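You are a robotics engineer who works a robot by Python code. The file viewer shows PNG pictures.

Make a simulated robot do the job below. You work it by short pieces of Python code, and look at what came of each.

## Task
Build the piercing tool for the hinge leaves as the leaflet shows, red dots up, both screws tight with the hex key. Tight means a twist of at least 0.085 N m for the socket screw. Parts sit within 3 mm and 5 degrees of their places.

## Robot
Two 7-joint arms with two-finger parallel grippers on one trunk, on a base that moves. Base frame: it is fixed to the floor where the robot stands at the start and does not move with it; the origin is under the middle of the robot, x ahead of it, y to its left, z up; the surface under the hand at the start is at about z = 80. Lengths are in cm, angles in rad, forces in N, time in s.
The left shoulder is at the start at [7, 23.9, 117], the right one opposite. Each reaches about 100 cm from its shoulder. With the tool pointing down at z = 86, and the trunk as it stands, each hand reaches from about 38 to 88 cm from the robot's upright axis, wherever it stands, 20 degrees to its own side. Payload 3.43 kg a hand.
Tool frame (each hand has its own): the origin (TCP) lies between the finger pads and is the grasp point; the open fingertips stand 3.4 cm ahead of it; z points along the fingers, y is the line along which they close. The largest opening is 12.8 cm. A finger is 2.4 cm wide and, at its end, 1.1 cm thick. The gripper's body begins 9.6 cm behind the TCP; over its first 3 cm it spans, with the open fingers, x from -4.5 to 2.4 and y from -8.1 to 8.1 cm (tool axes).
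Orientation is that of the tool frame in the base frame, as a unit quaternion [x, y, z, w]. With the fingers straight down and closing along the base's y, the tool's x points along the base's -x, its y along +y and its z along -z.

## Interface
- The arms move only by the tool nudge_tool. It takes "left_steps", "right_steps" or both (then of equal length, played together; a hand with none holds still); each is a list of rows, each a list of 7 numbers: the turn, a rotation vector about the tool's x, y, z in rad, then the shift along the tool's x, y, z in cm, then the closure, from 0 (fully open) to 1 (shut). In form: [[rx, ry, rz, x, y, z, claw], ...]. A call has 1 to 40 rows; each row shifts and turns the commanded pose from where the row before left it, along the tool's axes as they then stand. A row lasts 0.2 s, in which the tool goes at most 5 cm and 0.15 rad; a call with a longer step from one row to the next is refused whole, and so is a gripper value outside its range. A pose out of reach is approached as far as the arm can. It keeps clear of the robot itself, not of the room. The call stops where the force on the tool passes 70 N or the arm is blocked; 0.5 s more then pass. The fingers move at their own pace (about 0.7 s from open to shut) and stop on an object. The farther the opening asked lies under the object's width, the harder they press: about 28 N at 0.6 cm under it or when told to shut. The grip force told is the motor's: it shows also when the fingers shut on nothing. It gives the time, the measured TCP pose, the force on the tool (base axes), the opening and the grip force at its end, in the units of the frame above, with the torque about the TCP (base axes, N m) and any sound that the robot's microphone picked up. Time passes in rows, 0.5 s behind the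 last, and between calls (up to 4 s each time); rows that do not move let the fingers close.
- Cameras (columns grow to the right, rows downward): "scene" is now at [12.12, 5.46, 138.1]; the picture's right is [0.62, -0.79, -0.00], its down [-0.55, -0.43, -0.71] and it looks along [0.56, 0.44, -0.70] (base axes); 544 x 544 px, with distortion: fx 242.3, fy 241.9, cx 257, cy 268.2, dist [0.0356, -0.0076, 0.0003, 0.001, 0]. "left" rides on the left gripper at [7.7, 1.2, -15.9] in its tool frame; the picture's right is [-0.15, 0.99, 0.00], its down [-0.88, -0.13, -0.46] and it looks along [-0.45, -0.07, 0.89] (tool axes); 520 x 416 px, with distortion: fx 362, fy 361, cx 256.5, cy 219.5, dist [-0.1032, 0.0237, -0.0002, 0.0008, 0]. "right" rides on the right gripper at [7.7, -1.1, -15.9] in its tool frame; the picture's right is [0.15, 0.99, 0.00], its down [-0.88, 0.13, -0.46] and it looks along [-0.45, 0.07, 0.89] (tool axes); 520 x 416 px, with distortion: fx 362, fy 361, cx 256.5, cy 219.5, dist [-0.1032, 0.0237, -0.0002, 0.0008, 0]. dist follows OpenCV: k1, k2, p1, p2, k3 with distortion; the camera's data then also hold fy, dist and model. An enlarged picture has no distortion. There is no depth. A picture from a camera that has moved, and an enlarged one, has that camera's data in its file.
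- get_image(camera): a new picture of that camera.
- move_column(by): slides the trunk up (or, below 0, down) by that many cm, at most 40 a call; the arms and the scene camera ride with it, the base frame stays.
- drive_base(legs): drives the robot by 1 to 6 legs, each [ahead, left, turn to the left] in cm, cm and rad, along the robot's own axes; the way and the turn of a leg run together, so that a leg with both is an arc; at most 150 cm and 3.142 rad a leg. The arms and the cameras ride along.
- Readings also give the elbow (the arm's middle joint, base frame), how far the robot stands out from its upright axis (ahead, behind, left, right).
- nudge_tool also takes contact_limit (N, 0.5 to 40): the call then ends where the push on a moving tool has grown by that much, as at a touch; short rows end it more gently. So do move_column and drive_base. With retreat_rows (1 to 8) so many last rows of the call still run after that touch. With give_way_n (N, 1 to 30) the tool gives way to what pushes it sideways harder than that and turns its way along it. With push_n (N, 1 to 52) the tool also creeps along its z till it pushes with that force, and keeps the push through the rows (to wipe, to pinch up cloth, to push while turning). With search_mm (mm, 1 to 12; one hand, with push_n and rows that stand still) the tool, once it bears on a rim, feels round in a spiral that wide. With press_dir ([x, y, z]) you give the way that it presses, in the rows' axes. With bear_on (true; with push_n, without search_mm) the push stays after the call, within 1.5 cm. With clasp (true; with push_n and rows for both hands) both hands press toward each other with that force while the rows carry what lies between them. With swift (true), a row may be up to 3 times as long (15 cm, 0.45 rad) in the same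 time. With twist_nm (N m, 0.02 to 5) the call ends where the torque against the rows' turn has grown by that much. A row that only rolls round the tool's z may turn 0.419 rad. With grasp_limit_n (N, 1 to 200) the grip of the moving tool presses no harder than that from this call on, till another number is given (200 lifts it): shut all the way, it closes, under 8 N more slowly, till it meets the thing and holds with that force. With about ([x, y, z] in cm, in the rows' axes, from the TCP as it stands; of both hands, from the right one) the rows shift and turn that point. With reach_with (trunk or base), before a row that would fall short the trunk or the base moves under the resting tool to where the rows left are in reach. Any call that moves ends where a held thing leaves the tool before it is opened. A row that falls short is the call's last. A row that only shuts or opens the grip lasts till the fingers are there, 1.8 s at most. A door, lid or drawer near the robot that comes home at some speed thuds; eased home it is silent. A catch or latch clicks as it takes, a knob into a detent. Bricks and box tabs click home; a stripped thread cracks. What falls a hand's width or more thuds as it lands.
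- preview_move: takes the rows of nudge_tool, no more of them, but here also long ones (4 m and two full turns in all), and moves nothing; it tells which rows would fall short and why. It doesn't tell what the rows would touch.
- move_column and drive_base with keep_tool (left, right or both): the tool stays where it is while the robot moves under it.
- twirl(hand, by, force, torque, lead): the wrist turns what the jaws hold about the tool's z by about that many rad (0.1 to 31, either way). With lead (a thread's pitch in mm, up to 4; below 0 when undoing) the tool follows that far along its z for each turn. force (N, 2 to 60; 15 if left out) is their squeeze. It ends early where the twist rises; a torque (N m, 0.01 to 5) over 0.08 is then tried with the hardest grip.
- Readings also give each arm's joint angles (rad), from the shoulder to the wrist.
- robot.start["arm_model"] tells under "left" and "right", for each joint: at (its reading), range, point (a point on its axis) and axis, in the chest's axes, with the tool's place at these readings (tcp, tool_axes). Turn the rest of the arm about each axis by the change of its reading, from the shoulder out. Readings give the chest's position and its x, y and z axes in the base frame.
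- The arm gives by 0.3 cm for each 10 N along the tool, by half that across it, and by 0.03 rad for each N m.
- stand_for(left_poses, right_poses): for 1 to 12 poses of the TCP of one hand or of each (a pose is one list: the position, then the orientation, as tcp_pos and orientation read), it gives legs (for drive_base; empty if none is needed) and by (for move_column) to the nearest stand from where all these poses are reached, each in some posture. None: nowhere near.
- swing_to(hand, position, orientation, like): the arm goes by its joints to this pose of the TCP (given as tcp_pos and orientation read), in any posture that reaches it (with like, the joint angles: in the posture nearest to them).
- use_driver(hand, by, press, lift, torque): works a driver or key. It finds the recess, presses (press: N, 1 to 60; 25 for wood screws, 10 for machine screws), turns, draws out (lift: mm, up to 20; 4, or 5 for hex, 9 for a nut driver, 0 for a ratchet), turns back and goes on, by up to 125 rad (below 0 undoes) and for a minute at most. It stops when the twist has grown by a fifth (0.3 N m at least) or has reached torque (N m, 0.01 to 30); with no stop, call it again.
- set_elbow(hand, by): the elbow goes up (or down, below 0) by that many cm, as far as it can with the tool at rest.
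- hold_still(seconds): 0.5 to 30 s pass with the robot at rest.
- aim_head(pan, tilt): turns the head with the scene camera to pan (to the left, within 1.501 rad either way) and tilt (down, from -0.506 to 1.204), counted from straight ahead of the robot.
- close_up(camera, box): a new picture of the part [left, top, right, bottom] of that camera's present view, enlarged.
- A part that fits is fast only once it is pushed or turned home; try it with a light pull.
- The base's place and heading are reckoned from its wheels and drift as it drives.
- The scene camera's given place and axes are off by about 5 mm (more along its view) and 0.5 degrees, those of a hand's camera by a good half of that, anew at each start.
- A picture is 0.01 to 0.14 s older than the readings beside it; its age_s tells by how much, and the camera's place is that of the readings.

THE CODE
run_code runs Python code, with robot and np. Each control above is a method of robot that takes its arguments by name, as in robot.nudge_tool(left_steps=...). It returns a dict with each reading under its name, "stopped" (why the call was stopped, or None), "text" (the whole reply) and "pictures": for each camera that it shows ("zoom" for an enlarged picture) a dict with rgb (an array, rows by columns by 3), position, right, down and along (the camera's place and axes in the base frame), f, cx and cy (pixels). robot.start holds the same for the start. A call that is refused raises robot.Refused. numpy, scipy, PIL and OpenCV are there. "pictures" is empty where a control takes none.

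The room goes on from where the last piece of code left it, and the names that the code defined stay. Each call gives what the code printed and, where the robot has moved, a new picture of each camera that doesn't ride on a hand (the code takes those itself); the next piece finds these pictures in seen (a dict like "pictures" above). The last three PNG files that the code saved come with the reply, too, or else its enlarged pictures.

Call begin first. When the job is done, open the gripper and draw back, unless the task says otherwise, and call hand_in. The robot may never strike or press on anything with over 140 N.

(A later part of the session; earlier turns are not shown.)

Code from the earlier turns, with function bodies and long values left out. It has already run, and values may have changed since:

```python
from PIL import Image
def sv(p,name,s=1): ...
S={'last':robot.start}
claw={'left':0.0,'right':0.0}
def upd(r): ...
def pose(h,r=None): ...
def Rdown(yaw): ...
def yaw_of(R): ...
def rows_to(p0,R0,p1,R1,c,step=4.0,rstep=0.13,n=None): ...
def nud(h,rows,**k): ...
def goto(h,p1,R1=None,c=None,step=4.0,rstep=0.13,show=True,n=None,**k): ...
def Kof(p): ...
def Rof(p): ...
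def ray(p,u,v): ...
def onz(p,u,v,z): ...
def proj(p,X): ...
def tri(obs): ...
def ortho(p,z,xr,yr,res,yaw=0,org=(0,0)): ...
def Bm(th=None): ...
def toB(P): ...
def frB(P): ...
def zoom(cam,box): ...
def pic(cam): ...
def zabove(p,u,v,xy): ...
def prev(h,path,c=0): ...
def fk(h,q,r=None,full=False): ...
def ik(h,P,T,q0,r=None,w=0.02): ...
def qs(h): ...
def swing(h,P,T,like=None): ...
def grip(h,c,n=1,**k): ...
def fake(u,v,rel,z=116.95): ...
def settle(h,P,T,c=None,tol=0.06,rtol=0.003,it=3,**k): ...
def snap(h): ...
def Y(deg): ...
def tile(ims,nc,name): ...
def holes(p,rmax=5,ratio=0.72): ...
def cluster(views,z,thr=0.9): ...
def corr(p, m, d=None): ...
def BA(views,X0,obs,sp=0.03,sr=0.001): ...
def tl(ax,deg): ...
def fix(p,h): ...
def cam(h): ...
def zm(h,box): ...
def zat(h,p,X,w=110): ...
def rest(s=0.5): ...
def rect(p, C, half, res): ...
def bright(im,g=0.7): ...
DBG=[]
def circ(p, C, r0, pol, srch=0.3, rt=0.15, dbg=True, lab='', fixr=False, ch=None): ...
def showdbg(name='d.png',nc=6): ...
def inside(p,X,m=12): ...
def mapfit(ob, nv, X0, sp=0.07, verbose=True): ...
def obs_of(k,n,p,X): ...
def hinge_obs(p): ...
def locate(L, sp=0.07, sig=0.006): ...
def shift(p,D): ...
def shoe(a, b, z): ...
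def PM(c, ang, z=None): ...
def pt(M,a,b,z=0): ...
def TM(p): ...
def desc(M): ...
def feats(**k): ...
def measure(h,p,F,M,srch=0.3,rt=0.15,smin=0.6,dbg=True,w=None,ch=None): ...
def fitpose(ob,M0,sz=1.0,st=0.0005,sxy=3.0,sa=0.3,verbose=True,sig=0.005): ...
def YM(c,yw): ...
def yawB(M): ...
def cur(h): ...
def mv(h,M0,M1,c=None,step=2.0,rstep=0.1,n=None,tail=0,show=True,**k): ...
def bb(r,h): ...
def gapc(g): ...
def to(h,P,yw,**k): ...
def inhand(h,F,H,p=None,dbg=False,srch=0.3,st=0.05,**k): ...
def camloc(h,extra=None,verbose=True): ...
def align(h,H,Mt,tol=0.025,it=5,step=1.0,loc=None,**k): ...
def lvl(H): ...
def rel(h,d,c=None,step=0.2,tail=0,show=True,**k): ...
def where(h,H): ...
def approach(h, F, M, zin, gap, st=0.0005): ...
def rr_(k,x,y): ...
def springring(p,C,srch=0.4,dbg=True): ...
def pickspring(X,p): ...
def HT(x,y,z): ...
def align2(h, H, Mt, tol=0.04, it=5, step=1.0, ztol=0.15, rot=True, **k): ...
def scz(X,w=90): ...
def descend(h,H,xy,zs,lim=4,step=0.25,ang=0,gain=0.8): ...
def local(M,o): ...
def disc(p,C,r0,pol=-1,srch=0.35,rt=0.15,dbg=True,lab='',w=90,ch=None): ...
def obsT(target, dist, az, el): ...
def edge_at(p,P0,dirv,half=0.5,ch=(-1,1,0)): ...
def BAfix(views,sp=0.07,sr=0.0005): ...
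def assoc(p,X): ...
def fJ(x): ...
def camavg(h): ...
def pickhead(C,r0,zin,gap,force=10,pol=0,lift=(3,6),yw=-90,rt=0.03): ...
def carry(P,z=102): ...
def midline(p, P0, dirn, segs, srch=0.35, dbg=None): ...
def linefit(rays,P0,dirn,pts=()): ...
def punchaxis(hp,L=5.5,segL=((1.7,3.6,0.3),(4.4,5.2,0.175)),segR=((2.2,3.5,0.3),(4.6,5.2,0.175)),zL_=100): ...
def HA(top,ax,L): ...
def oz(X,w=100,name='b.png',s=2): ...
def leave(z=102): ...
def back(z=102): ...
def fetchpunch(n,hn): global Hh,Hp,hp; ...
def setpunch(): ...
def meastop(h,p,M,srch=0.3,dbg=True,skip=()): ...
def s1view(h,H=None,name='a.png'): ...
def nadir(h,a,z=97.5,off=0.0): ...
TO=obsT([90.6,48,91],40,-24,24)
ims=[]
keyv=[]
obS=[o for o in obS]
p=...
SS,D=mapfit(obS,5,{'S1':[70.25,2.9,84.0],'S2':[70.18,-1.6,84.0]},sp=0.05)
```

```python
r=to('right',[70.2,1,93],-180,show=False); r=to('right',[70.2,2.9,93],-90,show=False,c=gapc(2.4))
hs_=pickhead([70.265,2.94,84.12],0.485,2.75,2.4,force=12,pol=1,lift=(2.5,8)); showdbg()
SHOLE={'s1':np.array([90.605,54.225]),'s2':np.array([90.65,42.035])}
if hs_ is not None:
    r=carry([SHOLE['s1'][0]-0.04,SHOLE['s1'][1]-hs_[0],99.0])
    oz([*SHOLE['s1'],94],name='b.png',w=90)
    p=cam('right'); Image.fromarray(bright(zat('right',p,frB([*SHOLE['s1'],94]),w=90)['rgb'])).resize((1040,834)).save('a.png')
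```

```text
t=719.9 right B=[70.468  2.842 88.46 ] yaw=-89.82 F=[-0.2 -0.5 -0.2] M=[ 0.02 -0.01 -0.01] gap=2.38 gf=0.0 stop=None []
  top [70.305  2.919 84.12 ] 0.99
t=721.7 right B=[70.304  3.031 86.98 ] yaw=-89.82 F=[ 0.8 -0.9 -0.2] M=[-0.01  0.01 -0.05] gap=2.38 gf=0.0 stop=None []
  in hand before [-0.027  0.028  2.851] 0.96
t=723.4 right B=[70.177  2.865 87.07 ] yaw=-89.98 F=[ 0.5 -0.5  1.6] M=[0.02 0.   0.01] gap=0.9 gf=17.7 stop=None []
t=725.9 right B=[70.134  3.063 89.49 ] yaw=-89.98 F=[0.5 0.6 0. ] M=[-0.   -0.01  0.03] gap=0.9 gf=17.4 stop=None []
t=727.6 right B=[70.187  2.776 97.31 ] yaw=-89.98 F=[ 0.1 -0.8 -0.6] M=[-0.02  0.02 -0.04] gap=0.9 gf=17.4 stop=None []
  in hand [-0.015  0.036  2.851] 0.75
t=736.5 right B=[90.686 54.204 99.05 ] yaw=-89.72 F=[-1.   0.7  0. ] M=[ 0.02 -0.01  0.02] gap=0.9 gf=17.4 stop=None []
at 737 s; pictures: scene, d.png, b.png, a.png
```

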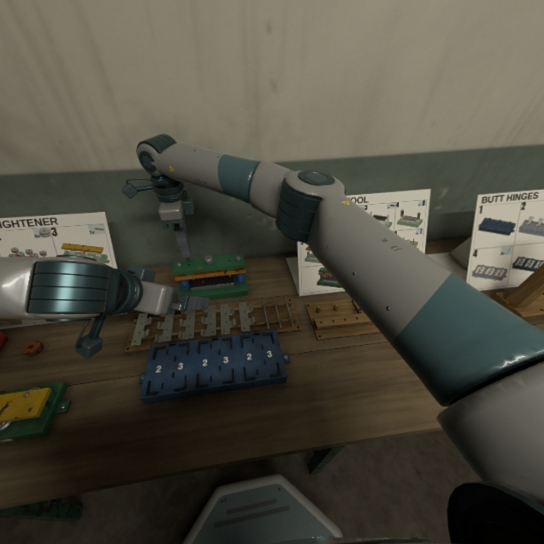

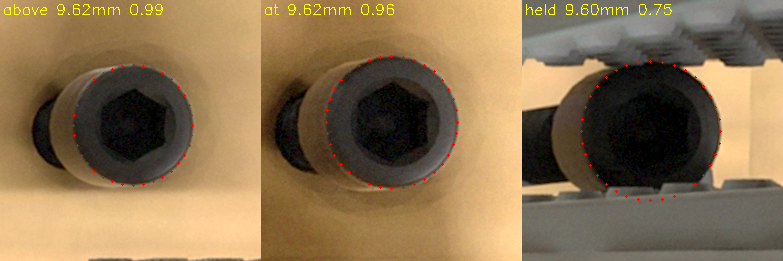

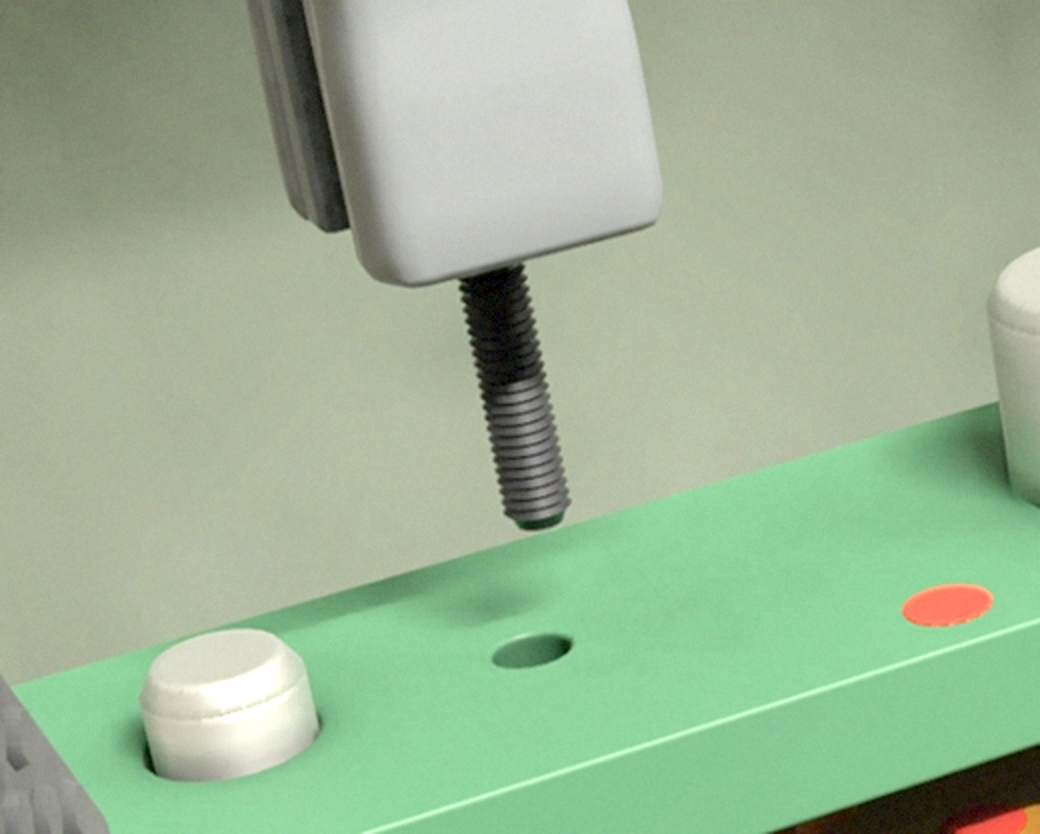

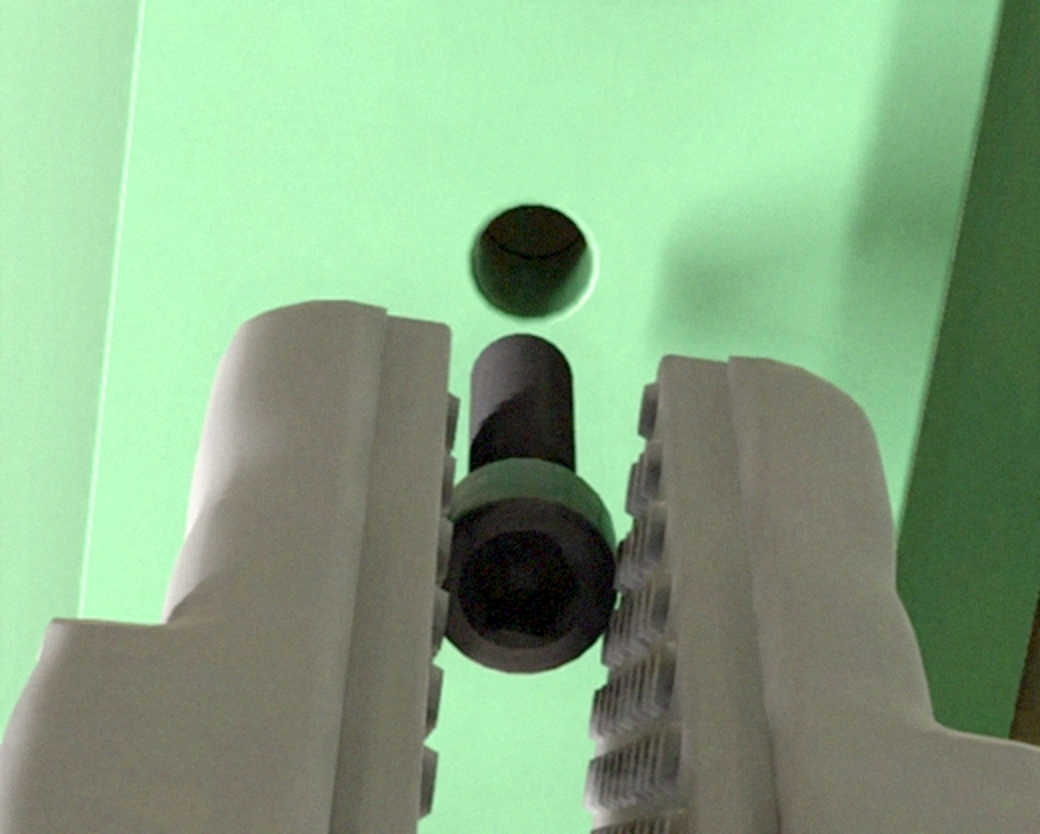

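```python
top,ax,pR,zL=punchaxis(hs_,L=3.3,segL=((1.3,3.0,0.295),),segR=((2.0,3.0,0.295),),zL_=90)
P=(TM(pR)@np.r_[top,1])[:3]; d=TM(pR)[:3,:3]@ax
print(P,416-proj(zL,frB([P+d*s_ for s_ in (3.1,3.2,3.3,3.4,3.5)]))[:,1]); print(S['last']['chest position'])
pL=camloc('left'); X,rr,s,z=disc(pL,[*SHOLE['s1'],91.6],0.355,1,srch=0.25,rt=0.03); print('L',X,s)
X,rr,s,z=disc(pR,[*SHOLE['s1'],91.6],0.355,1,srch=0.25,rt=0.03); print('R',X,s); showdbg()
```

```text
axis top in hand [-0.009  0.061  2.851] lean deg [ 0.073 -1.055] tip in hand [-0.004  0.     6.151] scores 0.65 0.86 -0.018 -0.006
[90.677 54.035 96.172] [267.956 273.175 278.382 283.579 288.764]
[3.94, 47.65, 119.4]
  landmarks 16 D [-0.152 -0.187 -0.103] max 0.029
L [90.755 54.297 91.6  ] 0.9472220879679905
R [90.604 54.263 91.6  ] 0.9806941959503833
at 737 s; pictures: a.png, d.png
```

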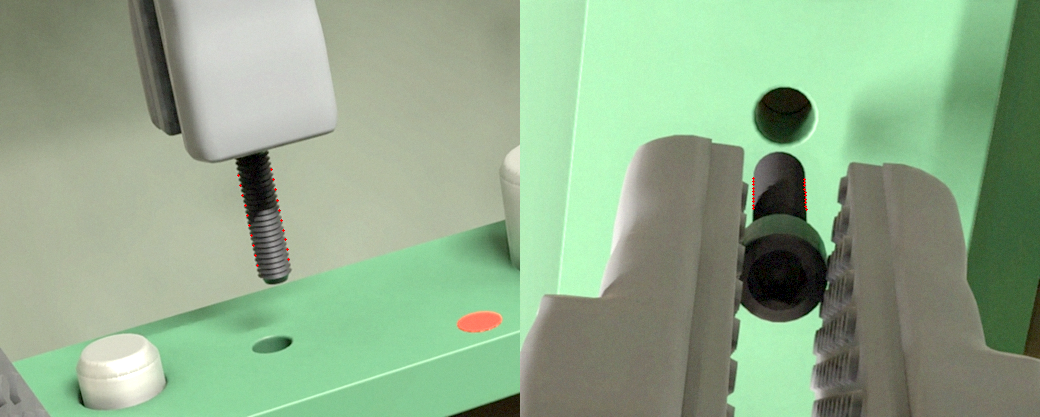

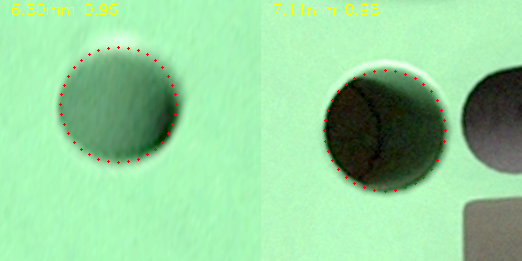

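```python
ax_=np.array([0.0,-0.008,1]);ax_/=np.linalg.norm(ax_)
Hsc=HA(np.array([-0.01,0.04,2.85]),ax_,3.35)
p=align2('right',Hsc,PM([90.6,54.25,92.35],0),contact_limit=3,tol=0.08,it=3)
r,p,M=descend('right',Hsc,[90.6,54.25],[92.05,91.8,91.2,90.3],lim=3,step=0.1,gain=0.6)
if not r['stopped']: r,p,M=descend('right',Hsc,SHOLE['s1'],[89.8,88.9],lim=3,step=0.07,gain=0.6)
oz([*SHOLE['s1'],92],name='b.png',w=90)
```

```text
err [-0.004  0.225 -0.474] deg [ 0.137 -0.884 -0.328]
  err [-0.031 -0.041  0.033] deg [-0.054  0.13   0.231]
  at [90.633 54.293 92.319] err [-0.033 -0.043] tilt [ 0.054 -0.13  -0.231]
t=738.5 right B=[90.616 54.39  98.28 ] yaw=-90.30 F=[-0.7 -0.2 -0.1] M=[-0.01  0.    0.  ] gap=0.9 gf=17.4 stop=None []
  at [90.677 54.355 92.005] err [-0.077 -0.105] tilt [ 0.259 -0.058 -0.147]
t=739.3 right B=[90.585 54.306 98.09 ] yaw=-90.30 F=[-0.2 -0.7  0.3] M=[0.02 0.03 0.01] gap=0.9 gf=17.6 stop=None []
  at [90.696 54.218 91.953] err [-0.096  0.032] tilt [ 0.183 -0.13  -0.162]
t=741.4 right B=[90.422 54.27  97.18 ] yaw=-90.30 F=[0.1 0.5 0.1] M=[ 0.01 -0.01 -0.02] gap=0.9 gf=17.5 stop=None []
  at [90.53  54.252 91.069] err [ 0.07  -0.002] tilt [ 0.258 -0.072 -0.144]
t=743.4 right B=[90.484 54.322 96.32 ] yaw=-90.30 F=[-1.5  0.6  0.2] M=[0.01 0.03 0.01] gap=0.9 gf=17.2 stop=None []
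  end [90.507 54.205 90.26 ] err [0.093 0.045]
  at [90.507 54.205 90.261] err [0.098 0.02 ] tilt [ 0.19  -0.185 -0.145]
t=745.2 right B=[90.512 54.226 96.01 ] yaw=-90.30 F=[ 0.5 -0.1 -0.1] M=[-0.02  0.03  0.02] gap=0.9 gf=17.0 stop=None []
  at [90.652 54.299 89.88 ] err [-0.047 -0.074] tilt [ 0.134 -0.144 -0.054]
t=747.2 right B=[90.579 54.233 95.61 ] yaw=-90.30 F=[-1.5 -1.4  0.9] M=[ 0.    0.06 -0.02] gap=0.9 gf=16.9 stop=stopped in row 7 (right hand): the force on the tool changed by as much as was asked; the commanded pose now lies on the row's line, as far along as the tool got []
  end [90.641 54.257 89.421] err [-0.036 -0.032]
at 747 s; pictures: scene, b.png
```

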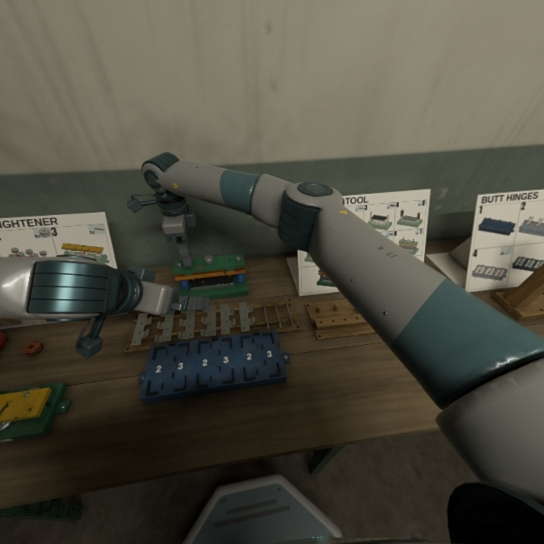

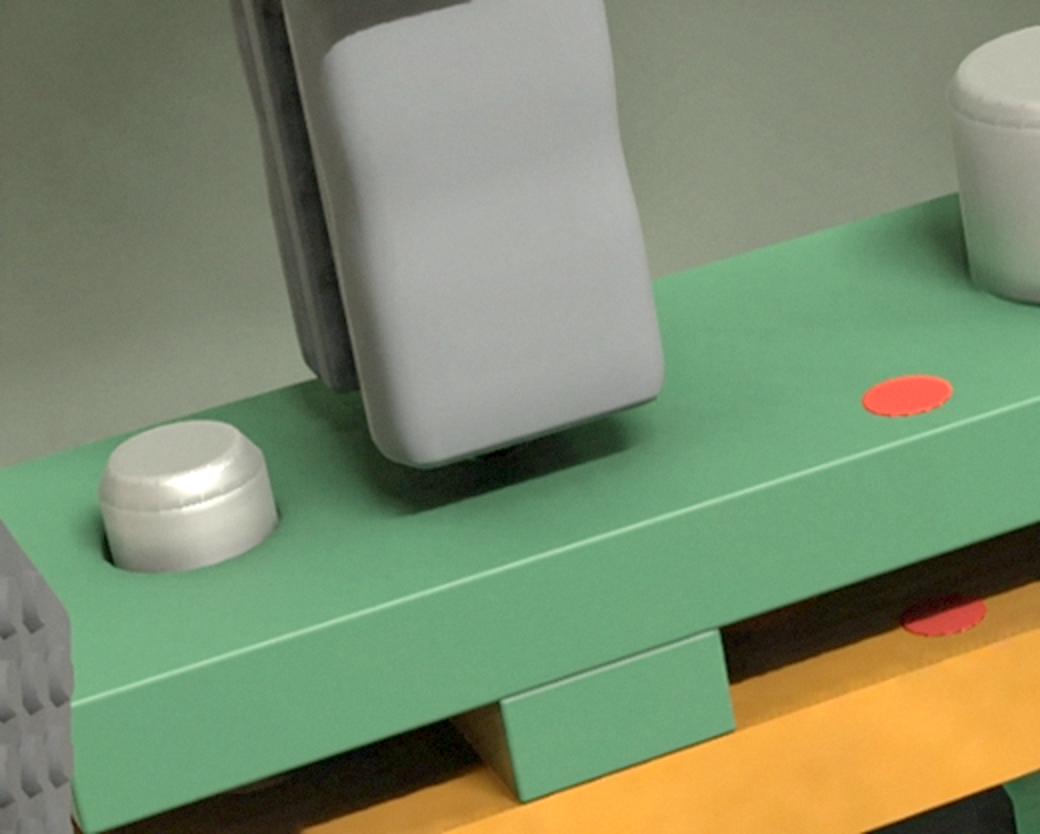

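```python
def roll(h,deg,c=None,n=None,tail=0,**k):
    c=claw[h] if c is None else c; n=n or max(1,int(np.ceil(abs(deg)/8)))
    return nud(h,[[0,0,float(np.radians(deg)/n),0,0,0,c]]*n+[[0,0,0,0,0,0,c]]*tail,**k)
def headpos(h,C,r0=0.48,dbg=False):
    p=camloc(h,verbose=False); X,rr,s,z=disc(p,C,r0,1,srch=0.25,rt=0.02,dbg=dbg); return X,s,p
r=roll('right',30,push_n=3,twist_nm=0.15); bb(r,'right'); M,p=where('right',Hsc)
r=grip('right',gapc(1.7),2)
r=roll('right',-60,tail=2); bb(r,'right')
X,s,p=headpos('right',[90.6,54.23,92.75],dbg=True); print(X,s,(np.linalg.inv(TM(p))@np.r_[X,1])[:3]); showdbg()
oz([*SHOLE['s1'],92],name='b.png',w=90)
```

```text
t=748.6 right B=[90.57  54.237 95.6  ] yaw=-120.16 F=[-1.2  0.5  2.2] M=[ 0.04 -0.    0.06] gap=0.9 gf=17.1 stop=None []
  part c=[90.649 54.178 89.395] rot(u,v,z)deg=[  0.384   0.129 -30.126] off [0.004 6.008]
t=749.4 right B=[90.605 54.245 95.46 ] yaw=-120.16 F=[-0.4  1.  -0.6] M=[ 0.01 -0.   -0.01] gap=1.69 gf=0.1 stop=None []
t=751.6 right B=[90.593 54.27  95.37 ] yaw=-60.12 F=[-0.3  0.1 -0.4] M=[-0.01  0.03 -0.01] gap=1.69 gf=0.0 stop=None []
[90.576 54.331 92.75 ] 0.642156577789604 [ 0.065 -0.041  2.693]
at 752 s; pictures: scene, d.png, b.png
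```

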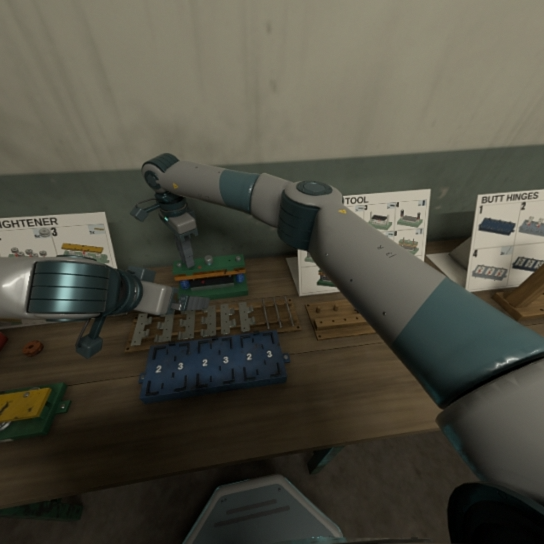

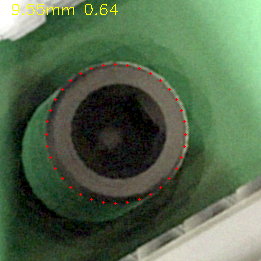

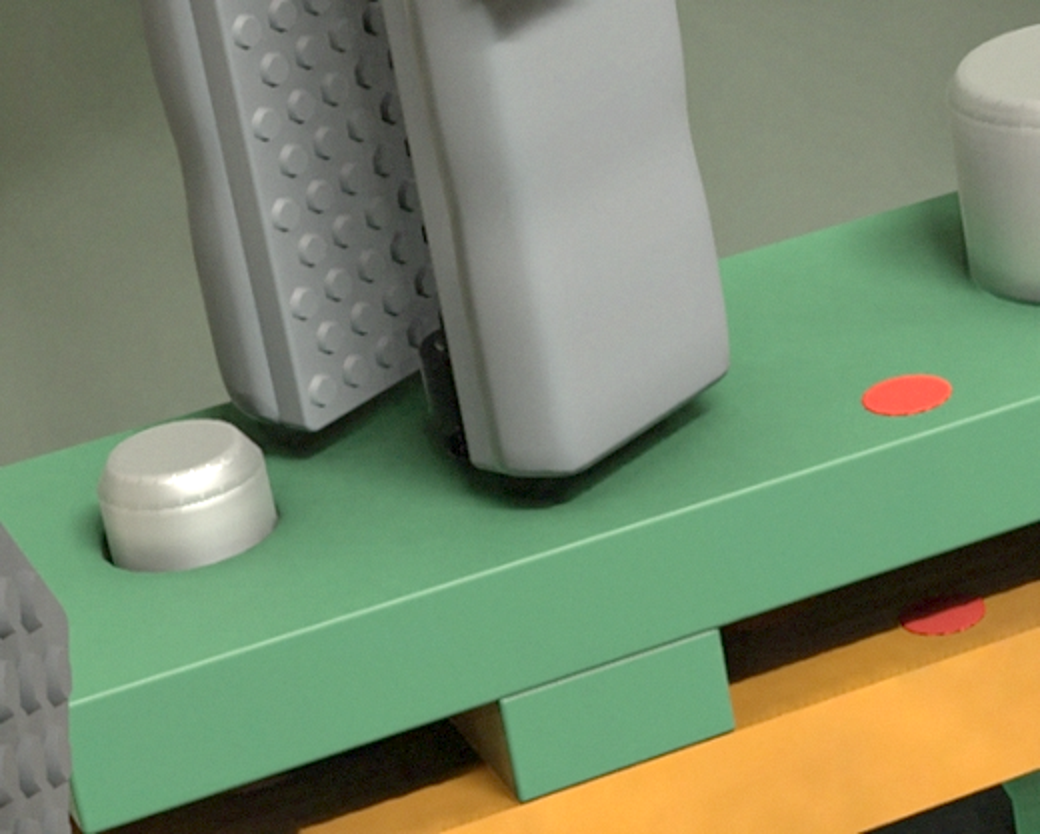

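```python
def strokes(h,xy,ztop,n):
    for i in range(n):
        p=camloc(h,verbose=False); T=TM(p); c=(T@[0,0.035,2.85,1])[:3]
        e=np.r_[np.array(xy)-c[:2],ztop-0.0167*i-c[2]]
        if np.linalg.norm(e[:2])>0.06 or abs(e[2])>0.1: r=rel(h,e*0.8,show=False,tail=2)
        r=nud(h,[[0,0,0,0,0,0,1.0]]*2,grasp_limit_n=10)
        r=roll(h,60,push_n=3,twist_nm=0.12); print(i,e,end=' '); bb(r,h)
        if r['stopped']: return r
        if i==n-1: break
        r=nud(h,[[0,0,0,0,0,0,gapc(1.7)]]*2)
        r=nud(h,[[0,0,float(np.radians(-60)/5),0,0,-0.02,claw[h]]]*5+[[0,0,0,0,0,0,claw[h]]])
    return r
r=strokes('right',[90.6,54.25],92.72,8)
if not r['stopped']:
    r=rel('right',[0,0,0.45],step=0.05,contact_limit=7,tail=2)
    M,p=where('right',Hsc)
oz([*SHOLE['s1'],92],name='b.png',w=90)
```

```text
0 [-0.076 -0.06   0.129] t=755.9 right B=[90.526 54.349 95.56 ] yaw=-120.16 F=[2.6 1.6 3.3] M=[ 0.07 -0.09  0.02] gap=0.94 gf=17.3 stop=None []
1 [ 0.09  -0.003  0.025] t=763.4 right B=[90.55  54.297 95.29 ] yaw=-120.48 F=[0.5 1.  2.1] M=[-0.01  0.01  0.03] gap=0.9 gf=8.2 stop=None []
2 [-0.033 -0.033  0.23 ] t=770.4 right B=[90.357 54.124 95.4  ] yaw=-120.00 F=[-2.6 -2.1  1.9] M=[-0.05  0.05  0.  ] gap=0.89 gf=10.8 stop=None []
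3 [-0.026  0.113  0.08 ] t=777.6 right B=[90.536 54.26  95.35 ] yaw=-120.48 F=[-0.5 -0.5  3.1] M=[0.01 0.06 0.02] gap=0.85 gf=18.0 stop=None []
4 [-0.086  0.033  0.259] t=784.6 right B=[90.561 54.272 95.39 ] yaw=-119.99 F=[-1.1 -1.4  2.2] M=[-0.05  0.02  0.01] gap=0.87 gf=10.5 stop=None []
5 [ 0.005  0.107 -0.011] t=791.0 right B=[90.455 54.13  95.51 ] yaw=-120.00 F=[-1.8 -0.9  2.7] M=[-0.04  0.12  0.01] gap=0.9 gf=8.6 stop=None []
6 [-0.042  0.058  0.055] t=798.1 right B=[90.546 54.459 95.49 ] yaw=-120.00 F=[-0.5  1.7  2.1] M=[ 0.03 -0.05  0.01] gap=0.87 gf=8.8 stop=None []
7 [-0.039  0.081  0.057] t=804.6 right B=[90.607 54.223 95.4  ] yaw=-120.16 F=[ 0.9 -0.8  2.6] M=[-0.03 -0.05 -0.02] gap=0.86 gf=18.6 stop=None []
t=807.4 right B=[90.591 54.207 95.4  ] yaw=-120.00 F=[ 2.2  1.1 -0.1] M=[ 0.05 -0.08 -0.01] gap=0.86 gf=19.0 stop=stopped in row 11 (right hand): the force on the tool changed by as much as was asked; the commanded pose now lies on the row's line, as far along as the tool got []
  part c=[90.651 54.306 89.26 ] rot(u,v,z)deg=[  0.598  -0.313 -29.901] off [0.006 6.136]
at 807 s; pictures: scene, b.png
```

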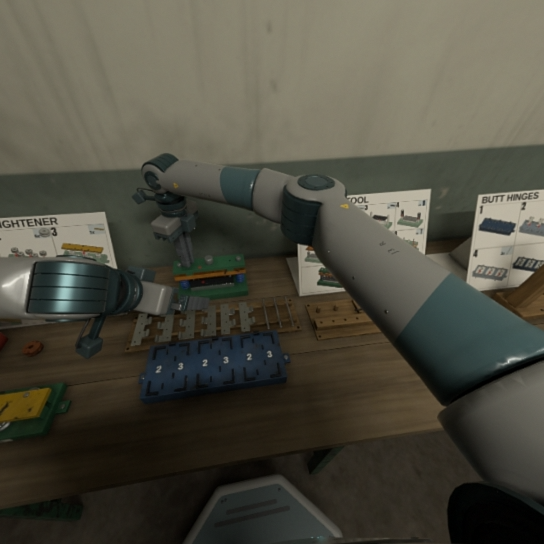

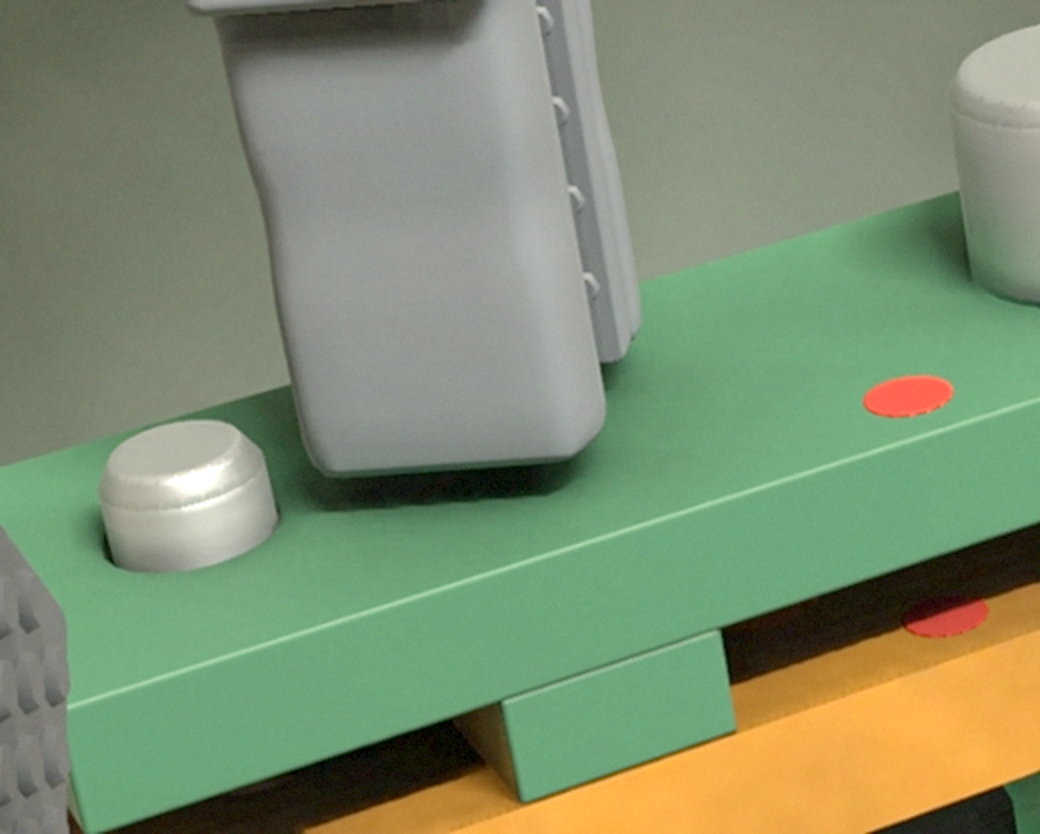

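```python
r=grip('right',gapc(1.8),2)
r=rel('right',[0,0,3],step=0.5,show=False)
r=to('right',[90.6,54.2,102],-90,show=False,c=gapc(2.4))
oz([*SHOLE['s1'],92],name='c.png',w=90,s=1.5)
back(); r=to('right',[70.2,-1.5,95],-90,step=3,show=False)
hs_=pickhead([70.19,-1.54,84.12],0.485,2.78,2.4,force=12,pol=1,lift=(2.5,8)); DBG.clear()
if hs_ is not None:
    r=carry([SHOLE['s2'][0]-0.04,SHOLE['s2'][1]-hs_[0],99.0])
    top,ax,pR,zL=punchaxis(hs_,L=3.3,segL=((1.3,3.0,0.29),),segR=((2.0,3.0,0.295),),zL_=90)
    X,rr,s,z=disc(pR,[*SHOLE['s2'],91.6],0.355,1,srch=0.25,rt=0.03); print('R',X,s); DBG.clear()
```

```text
t=808.1 right B=[90.632 54.288 95.48 ] yaw=-120.00 F=[ 0.1 -0.5 -0.4] M=[-0.05  0.02  0.03] gap=1.87 gf=0.1 stop=None []
t=819.8 right B=[70.344 -1.457 88.29 ] yaw=-89.88 F=[-0.3  0.9  0.3] M=[-0.03 -0.01 -0.04] gap=2.45 gf=0.1 stop=None []
  top [70.221 -1.587 84.12 ] 0.97
t=821.3 right B=[70.093 -1.502 86.76 ] yaw=-89.88 F=[-1.5  0.5  0.6] M=[ 0.01 -0.01 -0.01] gap=2.45 gf=0.0 stop=None []
  in hand before [-0.07   0.105  2.706] 0.96
t=822.9 right B=[70.096 -1.493 86.71 ] yaw=-89.88 F=[-0.3 -1.   1.8] M=[-0.03  0.05  0.  ] gap=0.94 gf=16.3 stop=None []
t=825.4 right B=[70.177 -1.534 89.48 ] yaw=-89.88 F=[ 0.6 -0.7 -0.4] M=[-0.01  0.   -0.02] gap=0.94 gf=15.9 stop=None []
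t=827.3 right B=[70.125 -1.674 97.36 ] yaw=-89.88 F=[-0.9 -0.1  0.9] M=[-0.01 -0.01  0.  ] gap=0.94 gf=15.8 stop=None []
  in hand [-0.093  0.043  2.705] 0.74
t=835.5 right B=[90.744 42.225 98.94 ] yaw=-89.88 F=[ 0.5  0.6 -0.4] M=[ 0.03 -0.01 -0.02] gap=0.94 gf=16.5 stop=None []
  axis top in hand [-0.055  0.048  2.706] lean deg [-0.18   1.045] tip in hand [-0.066  0.108  6.005] scores 0.65 0.93 -0.018 -0.006
R [90.646 42.072 91.6  ] 0.7597728542501874
at 836 s; pictures: scene, c.png, a.png
```

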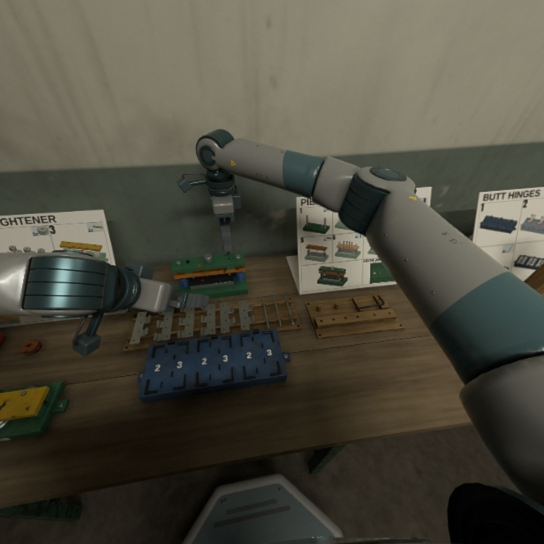

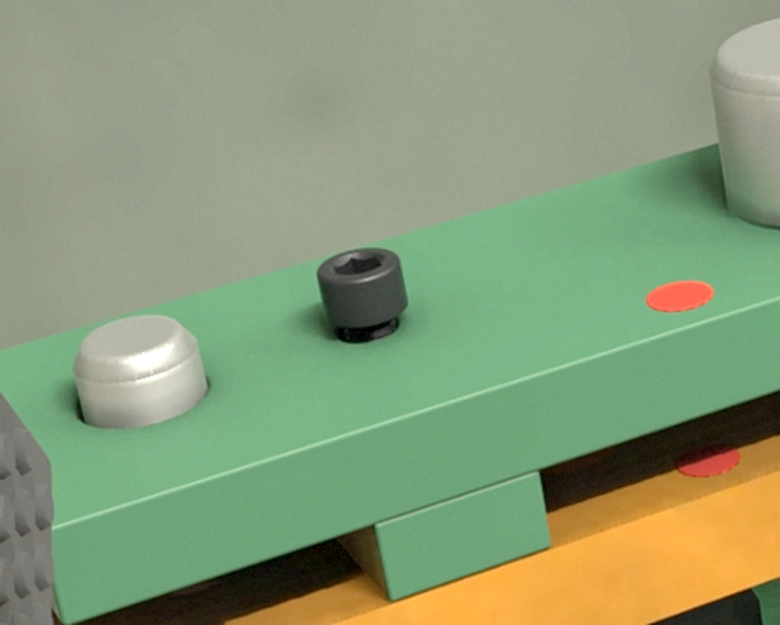

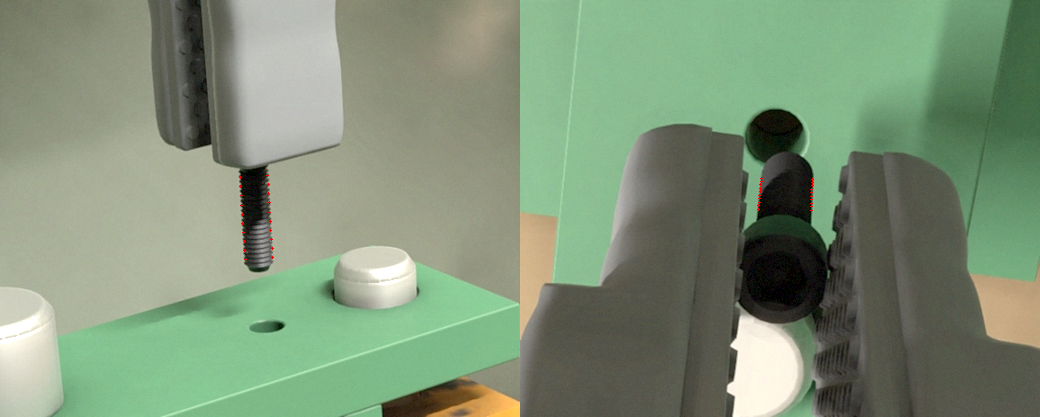

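```python
Hsc=HA(top+[-0.01,0,0],ax,3.35)
p=align2('right',Hsc,PM([90.645,42.065,92.4],0),contact_limit=3,tol=0.08,it=3)
r,p,M=descend('right',Hsc,[90.645,42.065],[92.1,91.8,91.2,90.3],lim=3,step=0.1,gain=0.6)
if not r['stopped']: r,p,M=descend('right',Hsc,SHOLE['s2'],[89.8,88.9],lim=3,step=0.07,gain=0.6)
oz([*SHOLE['s2'],92],name='b.png',w=90,s=1.5)
```

```text
err [-0.151 -0.065 -0.373] deg [ 0.053  0.742 -0.295]
  err [-0.013  0.139 -0.039] deg [-0.112  0.233 -0.174]
  err [ 0.056 -0.097 -0.029] deg [-0.04   0.143 -0.182]
  at [90.588 42.161 92.427] err [ 0.057 -0.096] tilt [ 0.04  -0.143  0.182]
t=838.3 right B=[90.695 42.179 98.19 ] yaw=-89.88 F=[ 0.2 -0.7 -0.2] M=[-0.01 -0.03  0.04] gap=0.94 gf=16.4 stop=None []
  at [90.697 42.14  92.22 ] err [-0.052 -0.075] tilt [ 0.102 -0.094  0.173]
t=839.6 right B=[90.69  42.224 97.84 ] yaw=-89.88 F=[ 0.1  0.4 -0.2] M=[0.02 0.03 0.01] gap=0.94 gf=16.3 stop=None []
  at [90.652 42.106 91.882] err [-0.007 -0.041] tilt [ 0.031 -0.157  0.138]
t=841.4 right B=[90.621 42.153 97.08 ] yaw=-89.88 F=[-0.9  0.  -0.6] M=[ 0.01 -0.01  0.02] gap=0.94 gf=16.0 stop=None []
  at [90.643 42.07  91.088] err [ 0.002 -0.005] tilt [ 0.024 -0.13   0.247]
t=843.2 right B=[90.438 42.35  96.44 ] yaw=-89.88 F=[0.6 0.5 1. ] M=[-0.04 -0.06  0.01] gap=0.94 gf=16.1 stop=None []
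  end [90.52  42.145 90.394] err [ 0.125 -0.08 ]
  at [90.519 42.145 90.394] err [ 0.131 -0.11 ] tilt [-0.    -0.332  0.231]
t=845.5 right B=[90.495 42.072 95.67 ] yaw=-89.88 F=[ 0.  -0.8 -0.3] M=[0.02 0.02 0.02] gap=0.94 gf=16.0 stop=None []
  at [90.564 42.017 89.744] err [0.086 0.018] tilt [ 0.067 -0.14   0.222]
t=847.8 right B=[90.69  42.138 95.31 ] yaw=-89.88 F=[0.1 0.8 0.1] M=[ 0.01  0.04 -0.03] gap=0.94 gf=15.5 stop=stopped in row 9 (right hand): the force on the tool changed by as much as was asked; the commanded pose now lies on the row's line, as far along as the tool got []
  end [90.666 42.039 89.336] err [-0.016 -0.004]
at 848 s; pictures: scene, b.png
```

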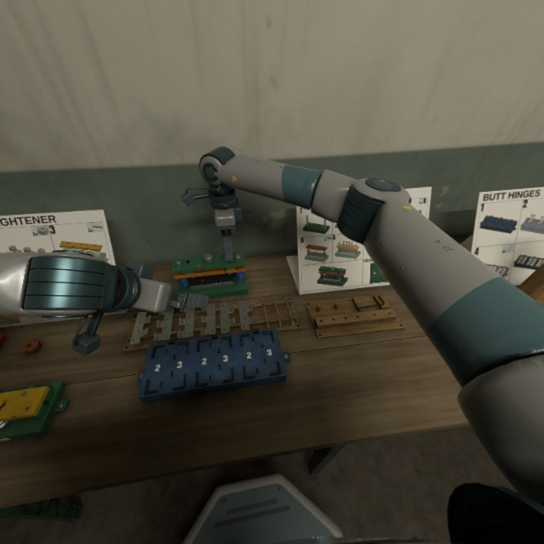

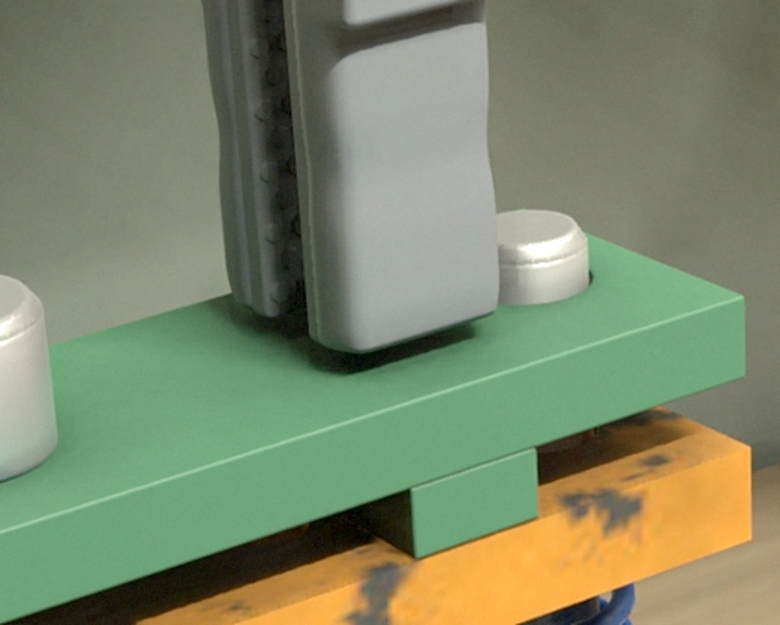

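```python
r=grip('right',gapc(1.7),2)
p=camloc('right'); T=YM([0,0,0],-60); T[:3,3]=np.array([90.65,42.045,92.7])-T[:3,:3]@[0,0.035,2.85]
r=mv('right',TM(p),T,tail=2,contact_limit=4)
r=strokes('right',[90.65,42.045],92.7,8)
if not r['stopped']:
    r=rel('right',[0,0,0.5],step=0.05,contact_limit=7,tail=2)
    M,p=where('right',HT(0,0.035,2.85))
oz([*SHOLE['s2'],92],name='b.png',w=90,s=1.5)
```

```text
t=848.3 right B=[90.694 42.147 95.29 ] yaw=-89.88 F=[-0.2  0.2  0.2] M=[ 0.    0.01 -0.01] gap=1.71 gf=0.2 stop=None []
  landmarks 12 D [-0.065  0.062  0.076] max 0.01
t=850.2 right B=[90.726 41.975 95.55 ] yaw=-60.23 F=[-0.1  0.1  0.2] M=[-0.01 -0.01 -0.04] gap=1.71 gf=0.0 stop=None []
0 [ 0.001  0.065 -0.04 ] t=854.4 right B=[90.504 42.069 95.43 ] yaw=-119.99 F=[-0.5 -0.7  2.6] M=[-0.01  0.   -0.03] gap=0.83 gf=19.1 stop=None []
1 [ 0.099 -0.019  0.048] t=861.0 right B=[90.609 41.977 95.45 ] yaw=-120.32 F=[-1.7  0.4  3.1] M=[0.02 0.07 0.01] gap=0.84 gf=17.5 stop=None []
2 [-0.028  0.124 -0.065] t=867.7 right B=[90.47  41.921 95.41 ] yaw=-119.99 F=[-2.   0.   2.9] M=[-0.01  0.09  0.  ] gap=0.88 gf=10.2 stop=None []
3 [-0.026  0.097  0.063] t=874.5 right B=[90.58  41.987 95.52 ] yaw=-120.32 F=[ 0.2 -0.4  1.9] M=[ 0.02 -0.04  0.02] gap=0.87 gf=8.8 stop=None []
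4 [-0.    -0.066 -0.029] t=881.2 right B=[90.725 42.061 95.43 ] yaw=-120.32 F=[-0.5 -0.4  4.1] M=[0.02 0.02 0.  ] gap=0.83 gf=19.1 stop=None []
5 [ 0.04  -0.013  0.156] t=888.2 right B=[90.62  42.122 95.34 ] yaw=-120.48 F=[-1.4 -0.1  2.6] M=[-0.02 -0.02  0.01] gap=0.84 gf=17.7 stop=None []
6 [ 0.009 -0.059  0.047] t=893.9 right B=[90.683 42.119 95.26 ] yaw=-120.16 F=[ 0.5 -0.5  4.7] M=[-0.02  0.02 -0.01] gap=0.86 gf=18.1 stop=None []
7 [ 0.069 -0.014  0.126] t=900.9 right B=[90.668 42.05  95.4  ] yaw=-120.15 F=[-0.5 -1.5  4.1] M=[-0.03  0.02  0.04] gap=0.83 gf=17.5 stop=None []
t=903.5 right B=[90.681 42.056 95.41 ] yaw=-120.15 F=[-2.  -0.8  0.1] M=[-0.03  0.03  0.03] gap=0.83 gf=17.1 stop=stopped in row 10 (right hand): the force on the tool changed by as much as was asked; the commanded pose now lies on the row's line, as far along as the tool got []
  part c=[90.67  42.011 92.514] rot(u,v,z)deg=[ -0.405  -0.021 -30.242] off [ 0.025 -6.159]
at 903 s; pictures: scene, b.png
```

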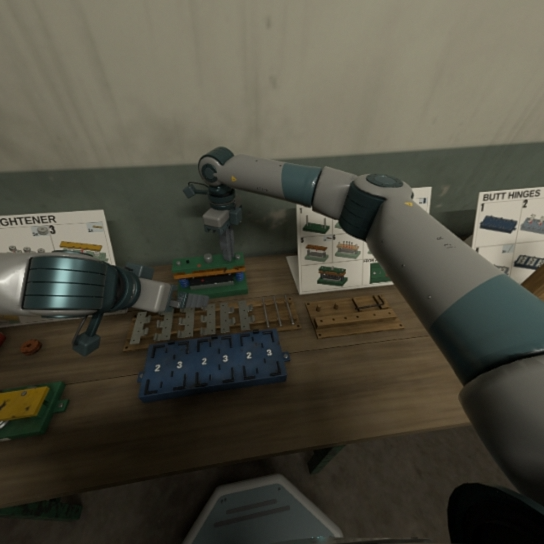

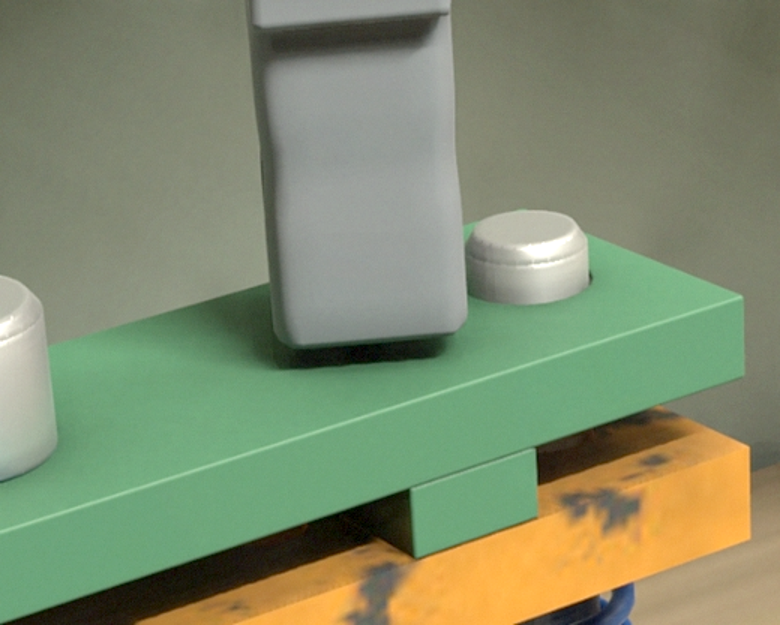

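```python
r=grip('right',gapc(1.8),2)
r=rel('right',[0,0,3],step=0.5,show=False)
r=to('right',[90.65,42,102],-90,show=False,c=0.3)
oz(shoe(0,0,90),name='c.png',w=200,s=1.5)
back()
kv=[]
for P,yw in [([73,3,92],-90),([75,2.5,93],0),([70,2.5,93],-180),([73.3,3.5,91],-268)]:
    if yw==-180: r=to('right',[72,2.5,93],-90,show=False)
    r=to('right',P,yw,step=3,tail=3,show=False); p=camavg('right')
    z=zat('right',p,frB([73.8,2.3,82.4]),w=250); z['position']=p['position']; kv.append(z)
tile([bright(rect(z,[73.5,2.5,82.4],6,0.016)[0][60:620],0.6) for z in kv],2,'a.png')
```

```text
t=904.2 right B=[90.728 42.039 95.44 ] yaw=-120.07 F=[ 0.5 -0.5  0.2] M=[0.01 0.02 0.  ] gap=1.85 gf=0.0 stop=None []
at 929 s; pictures: scene, c.png, a.png
```

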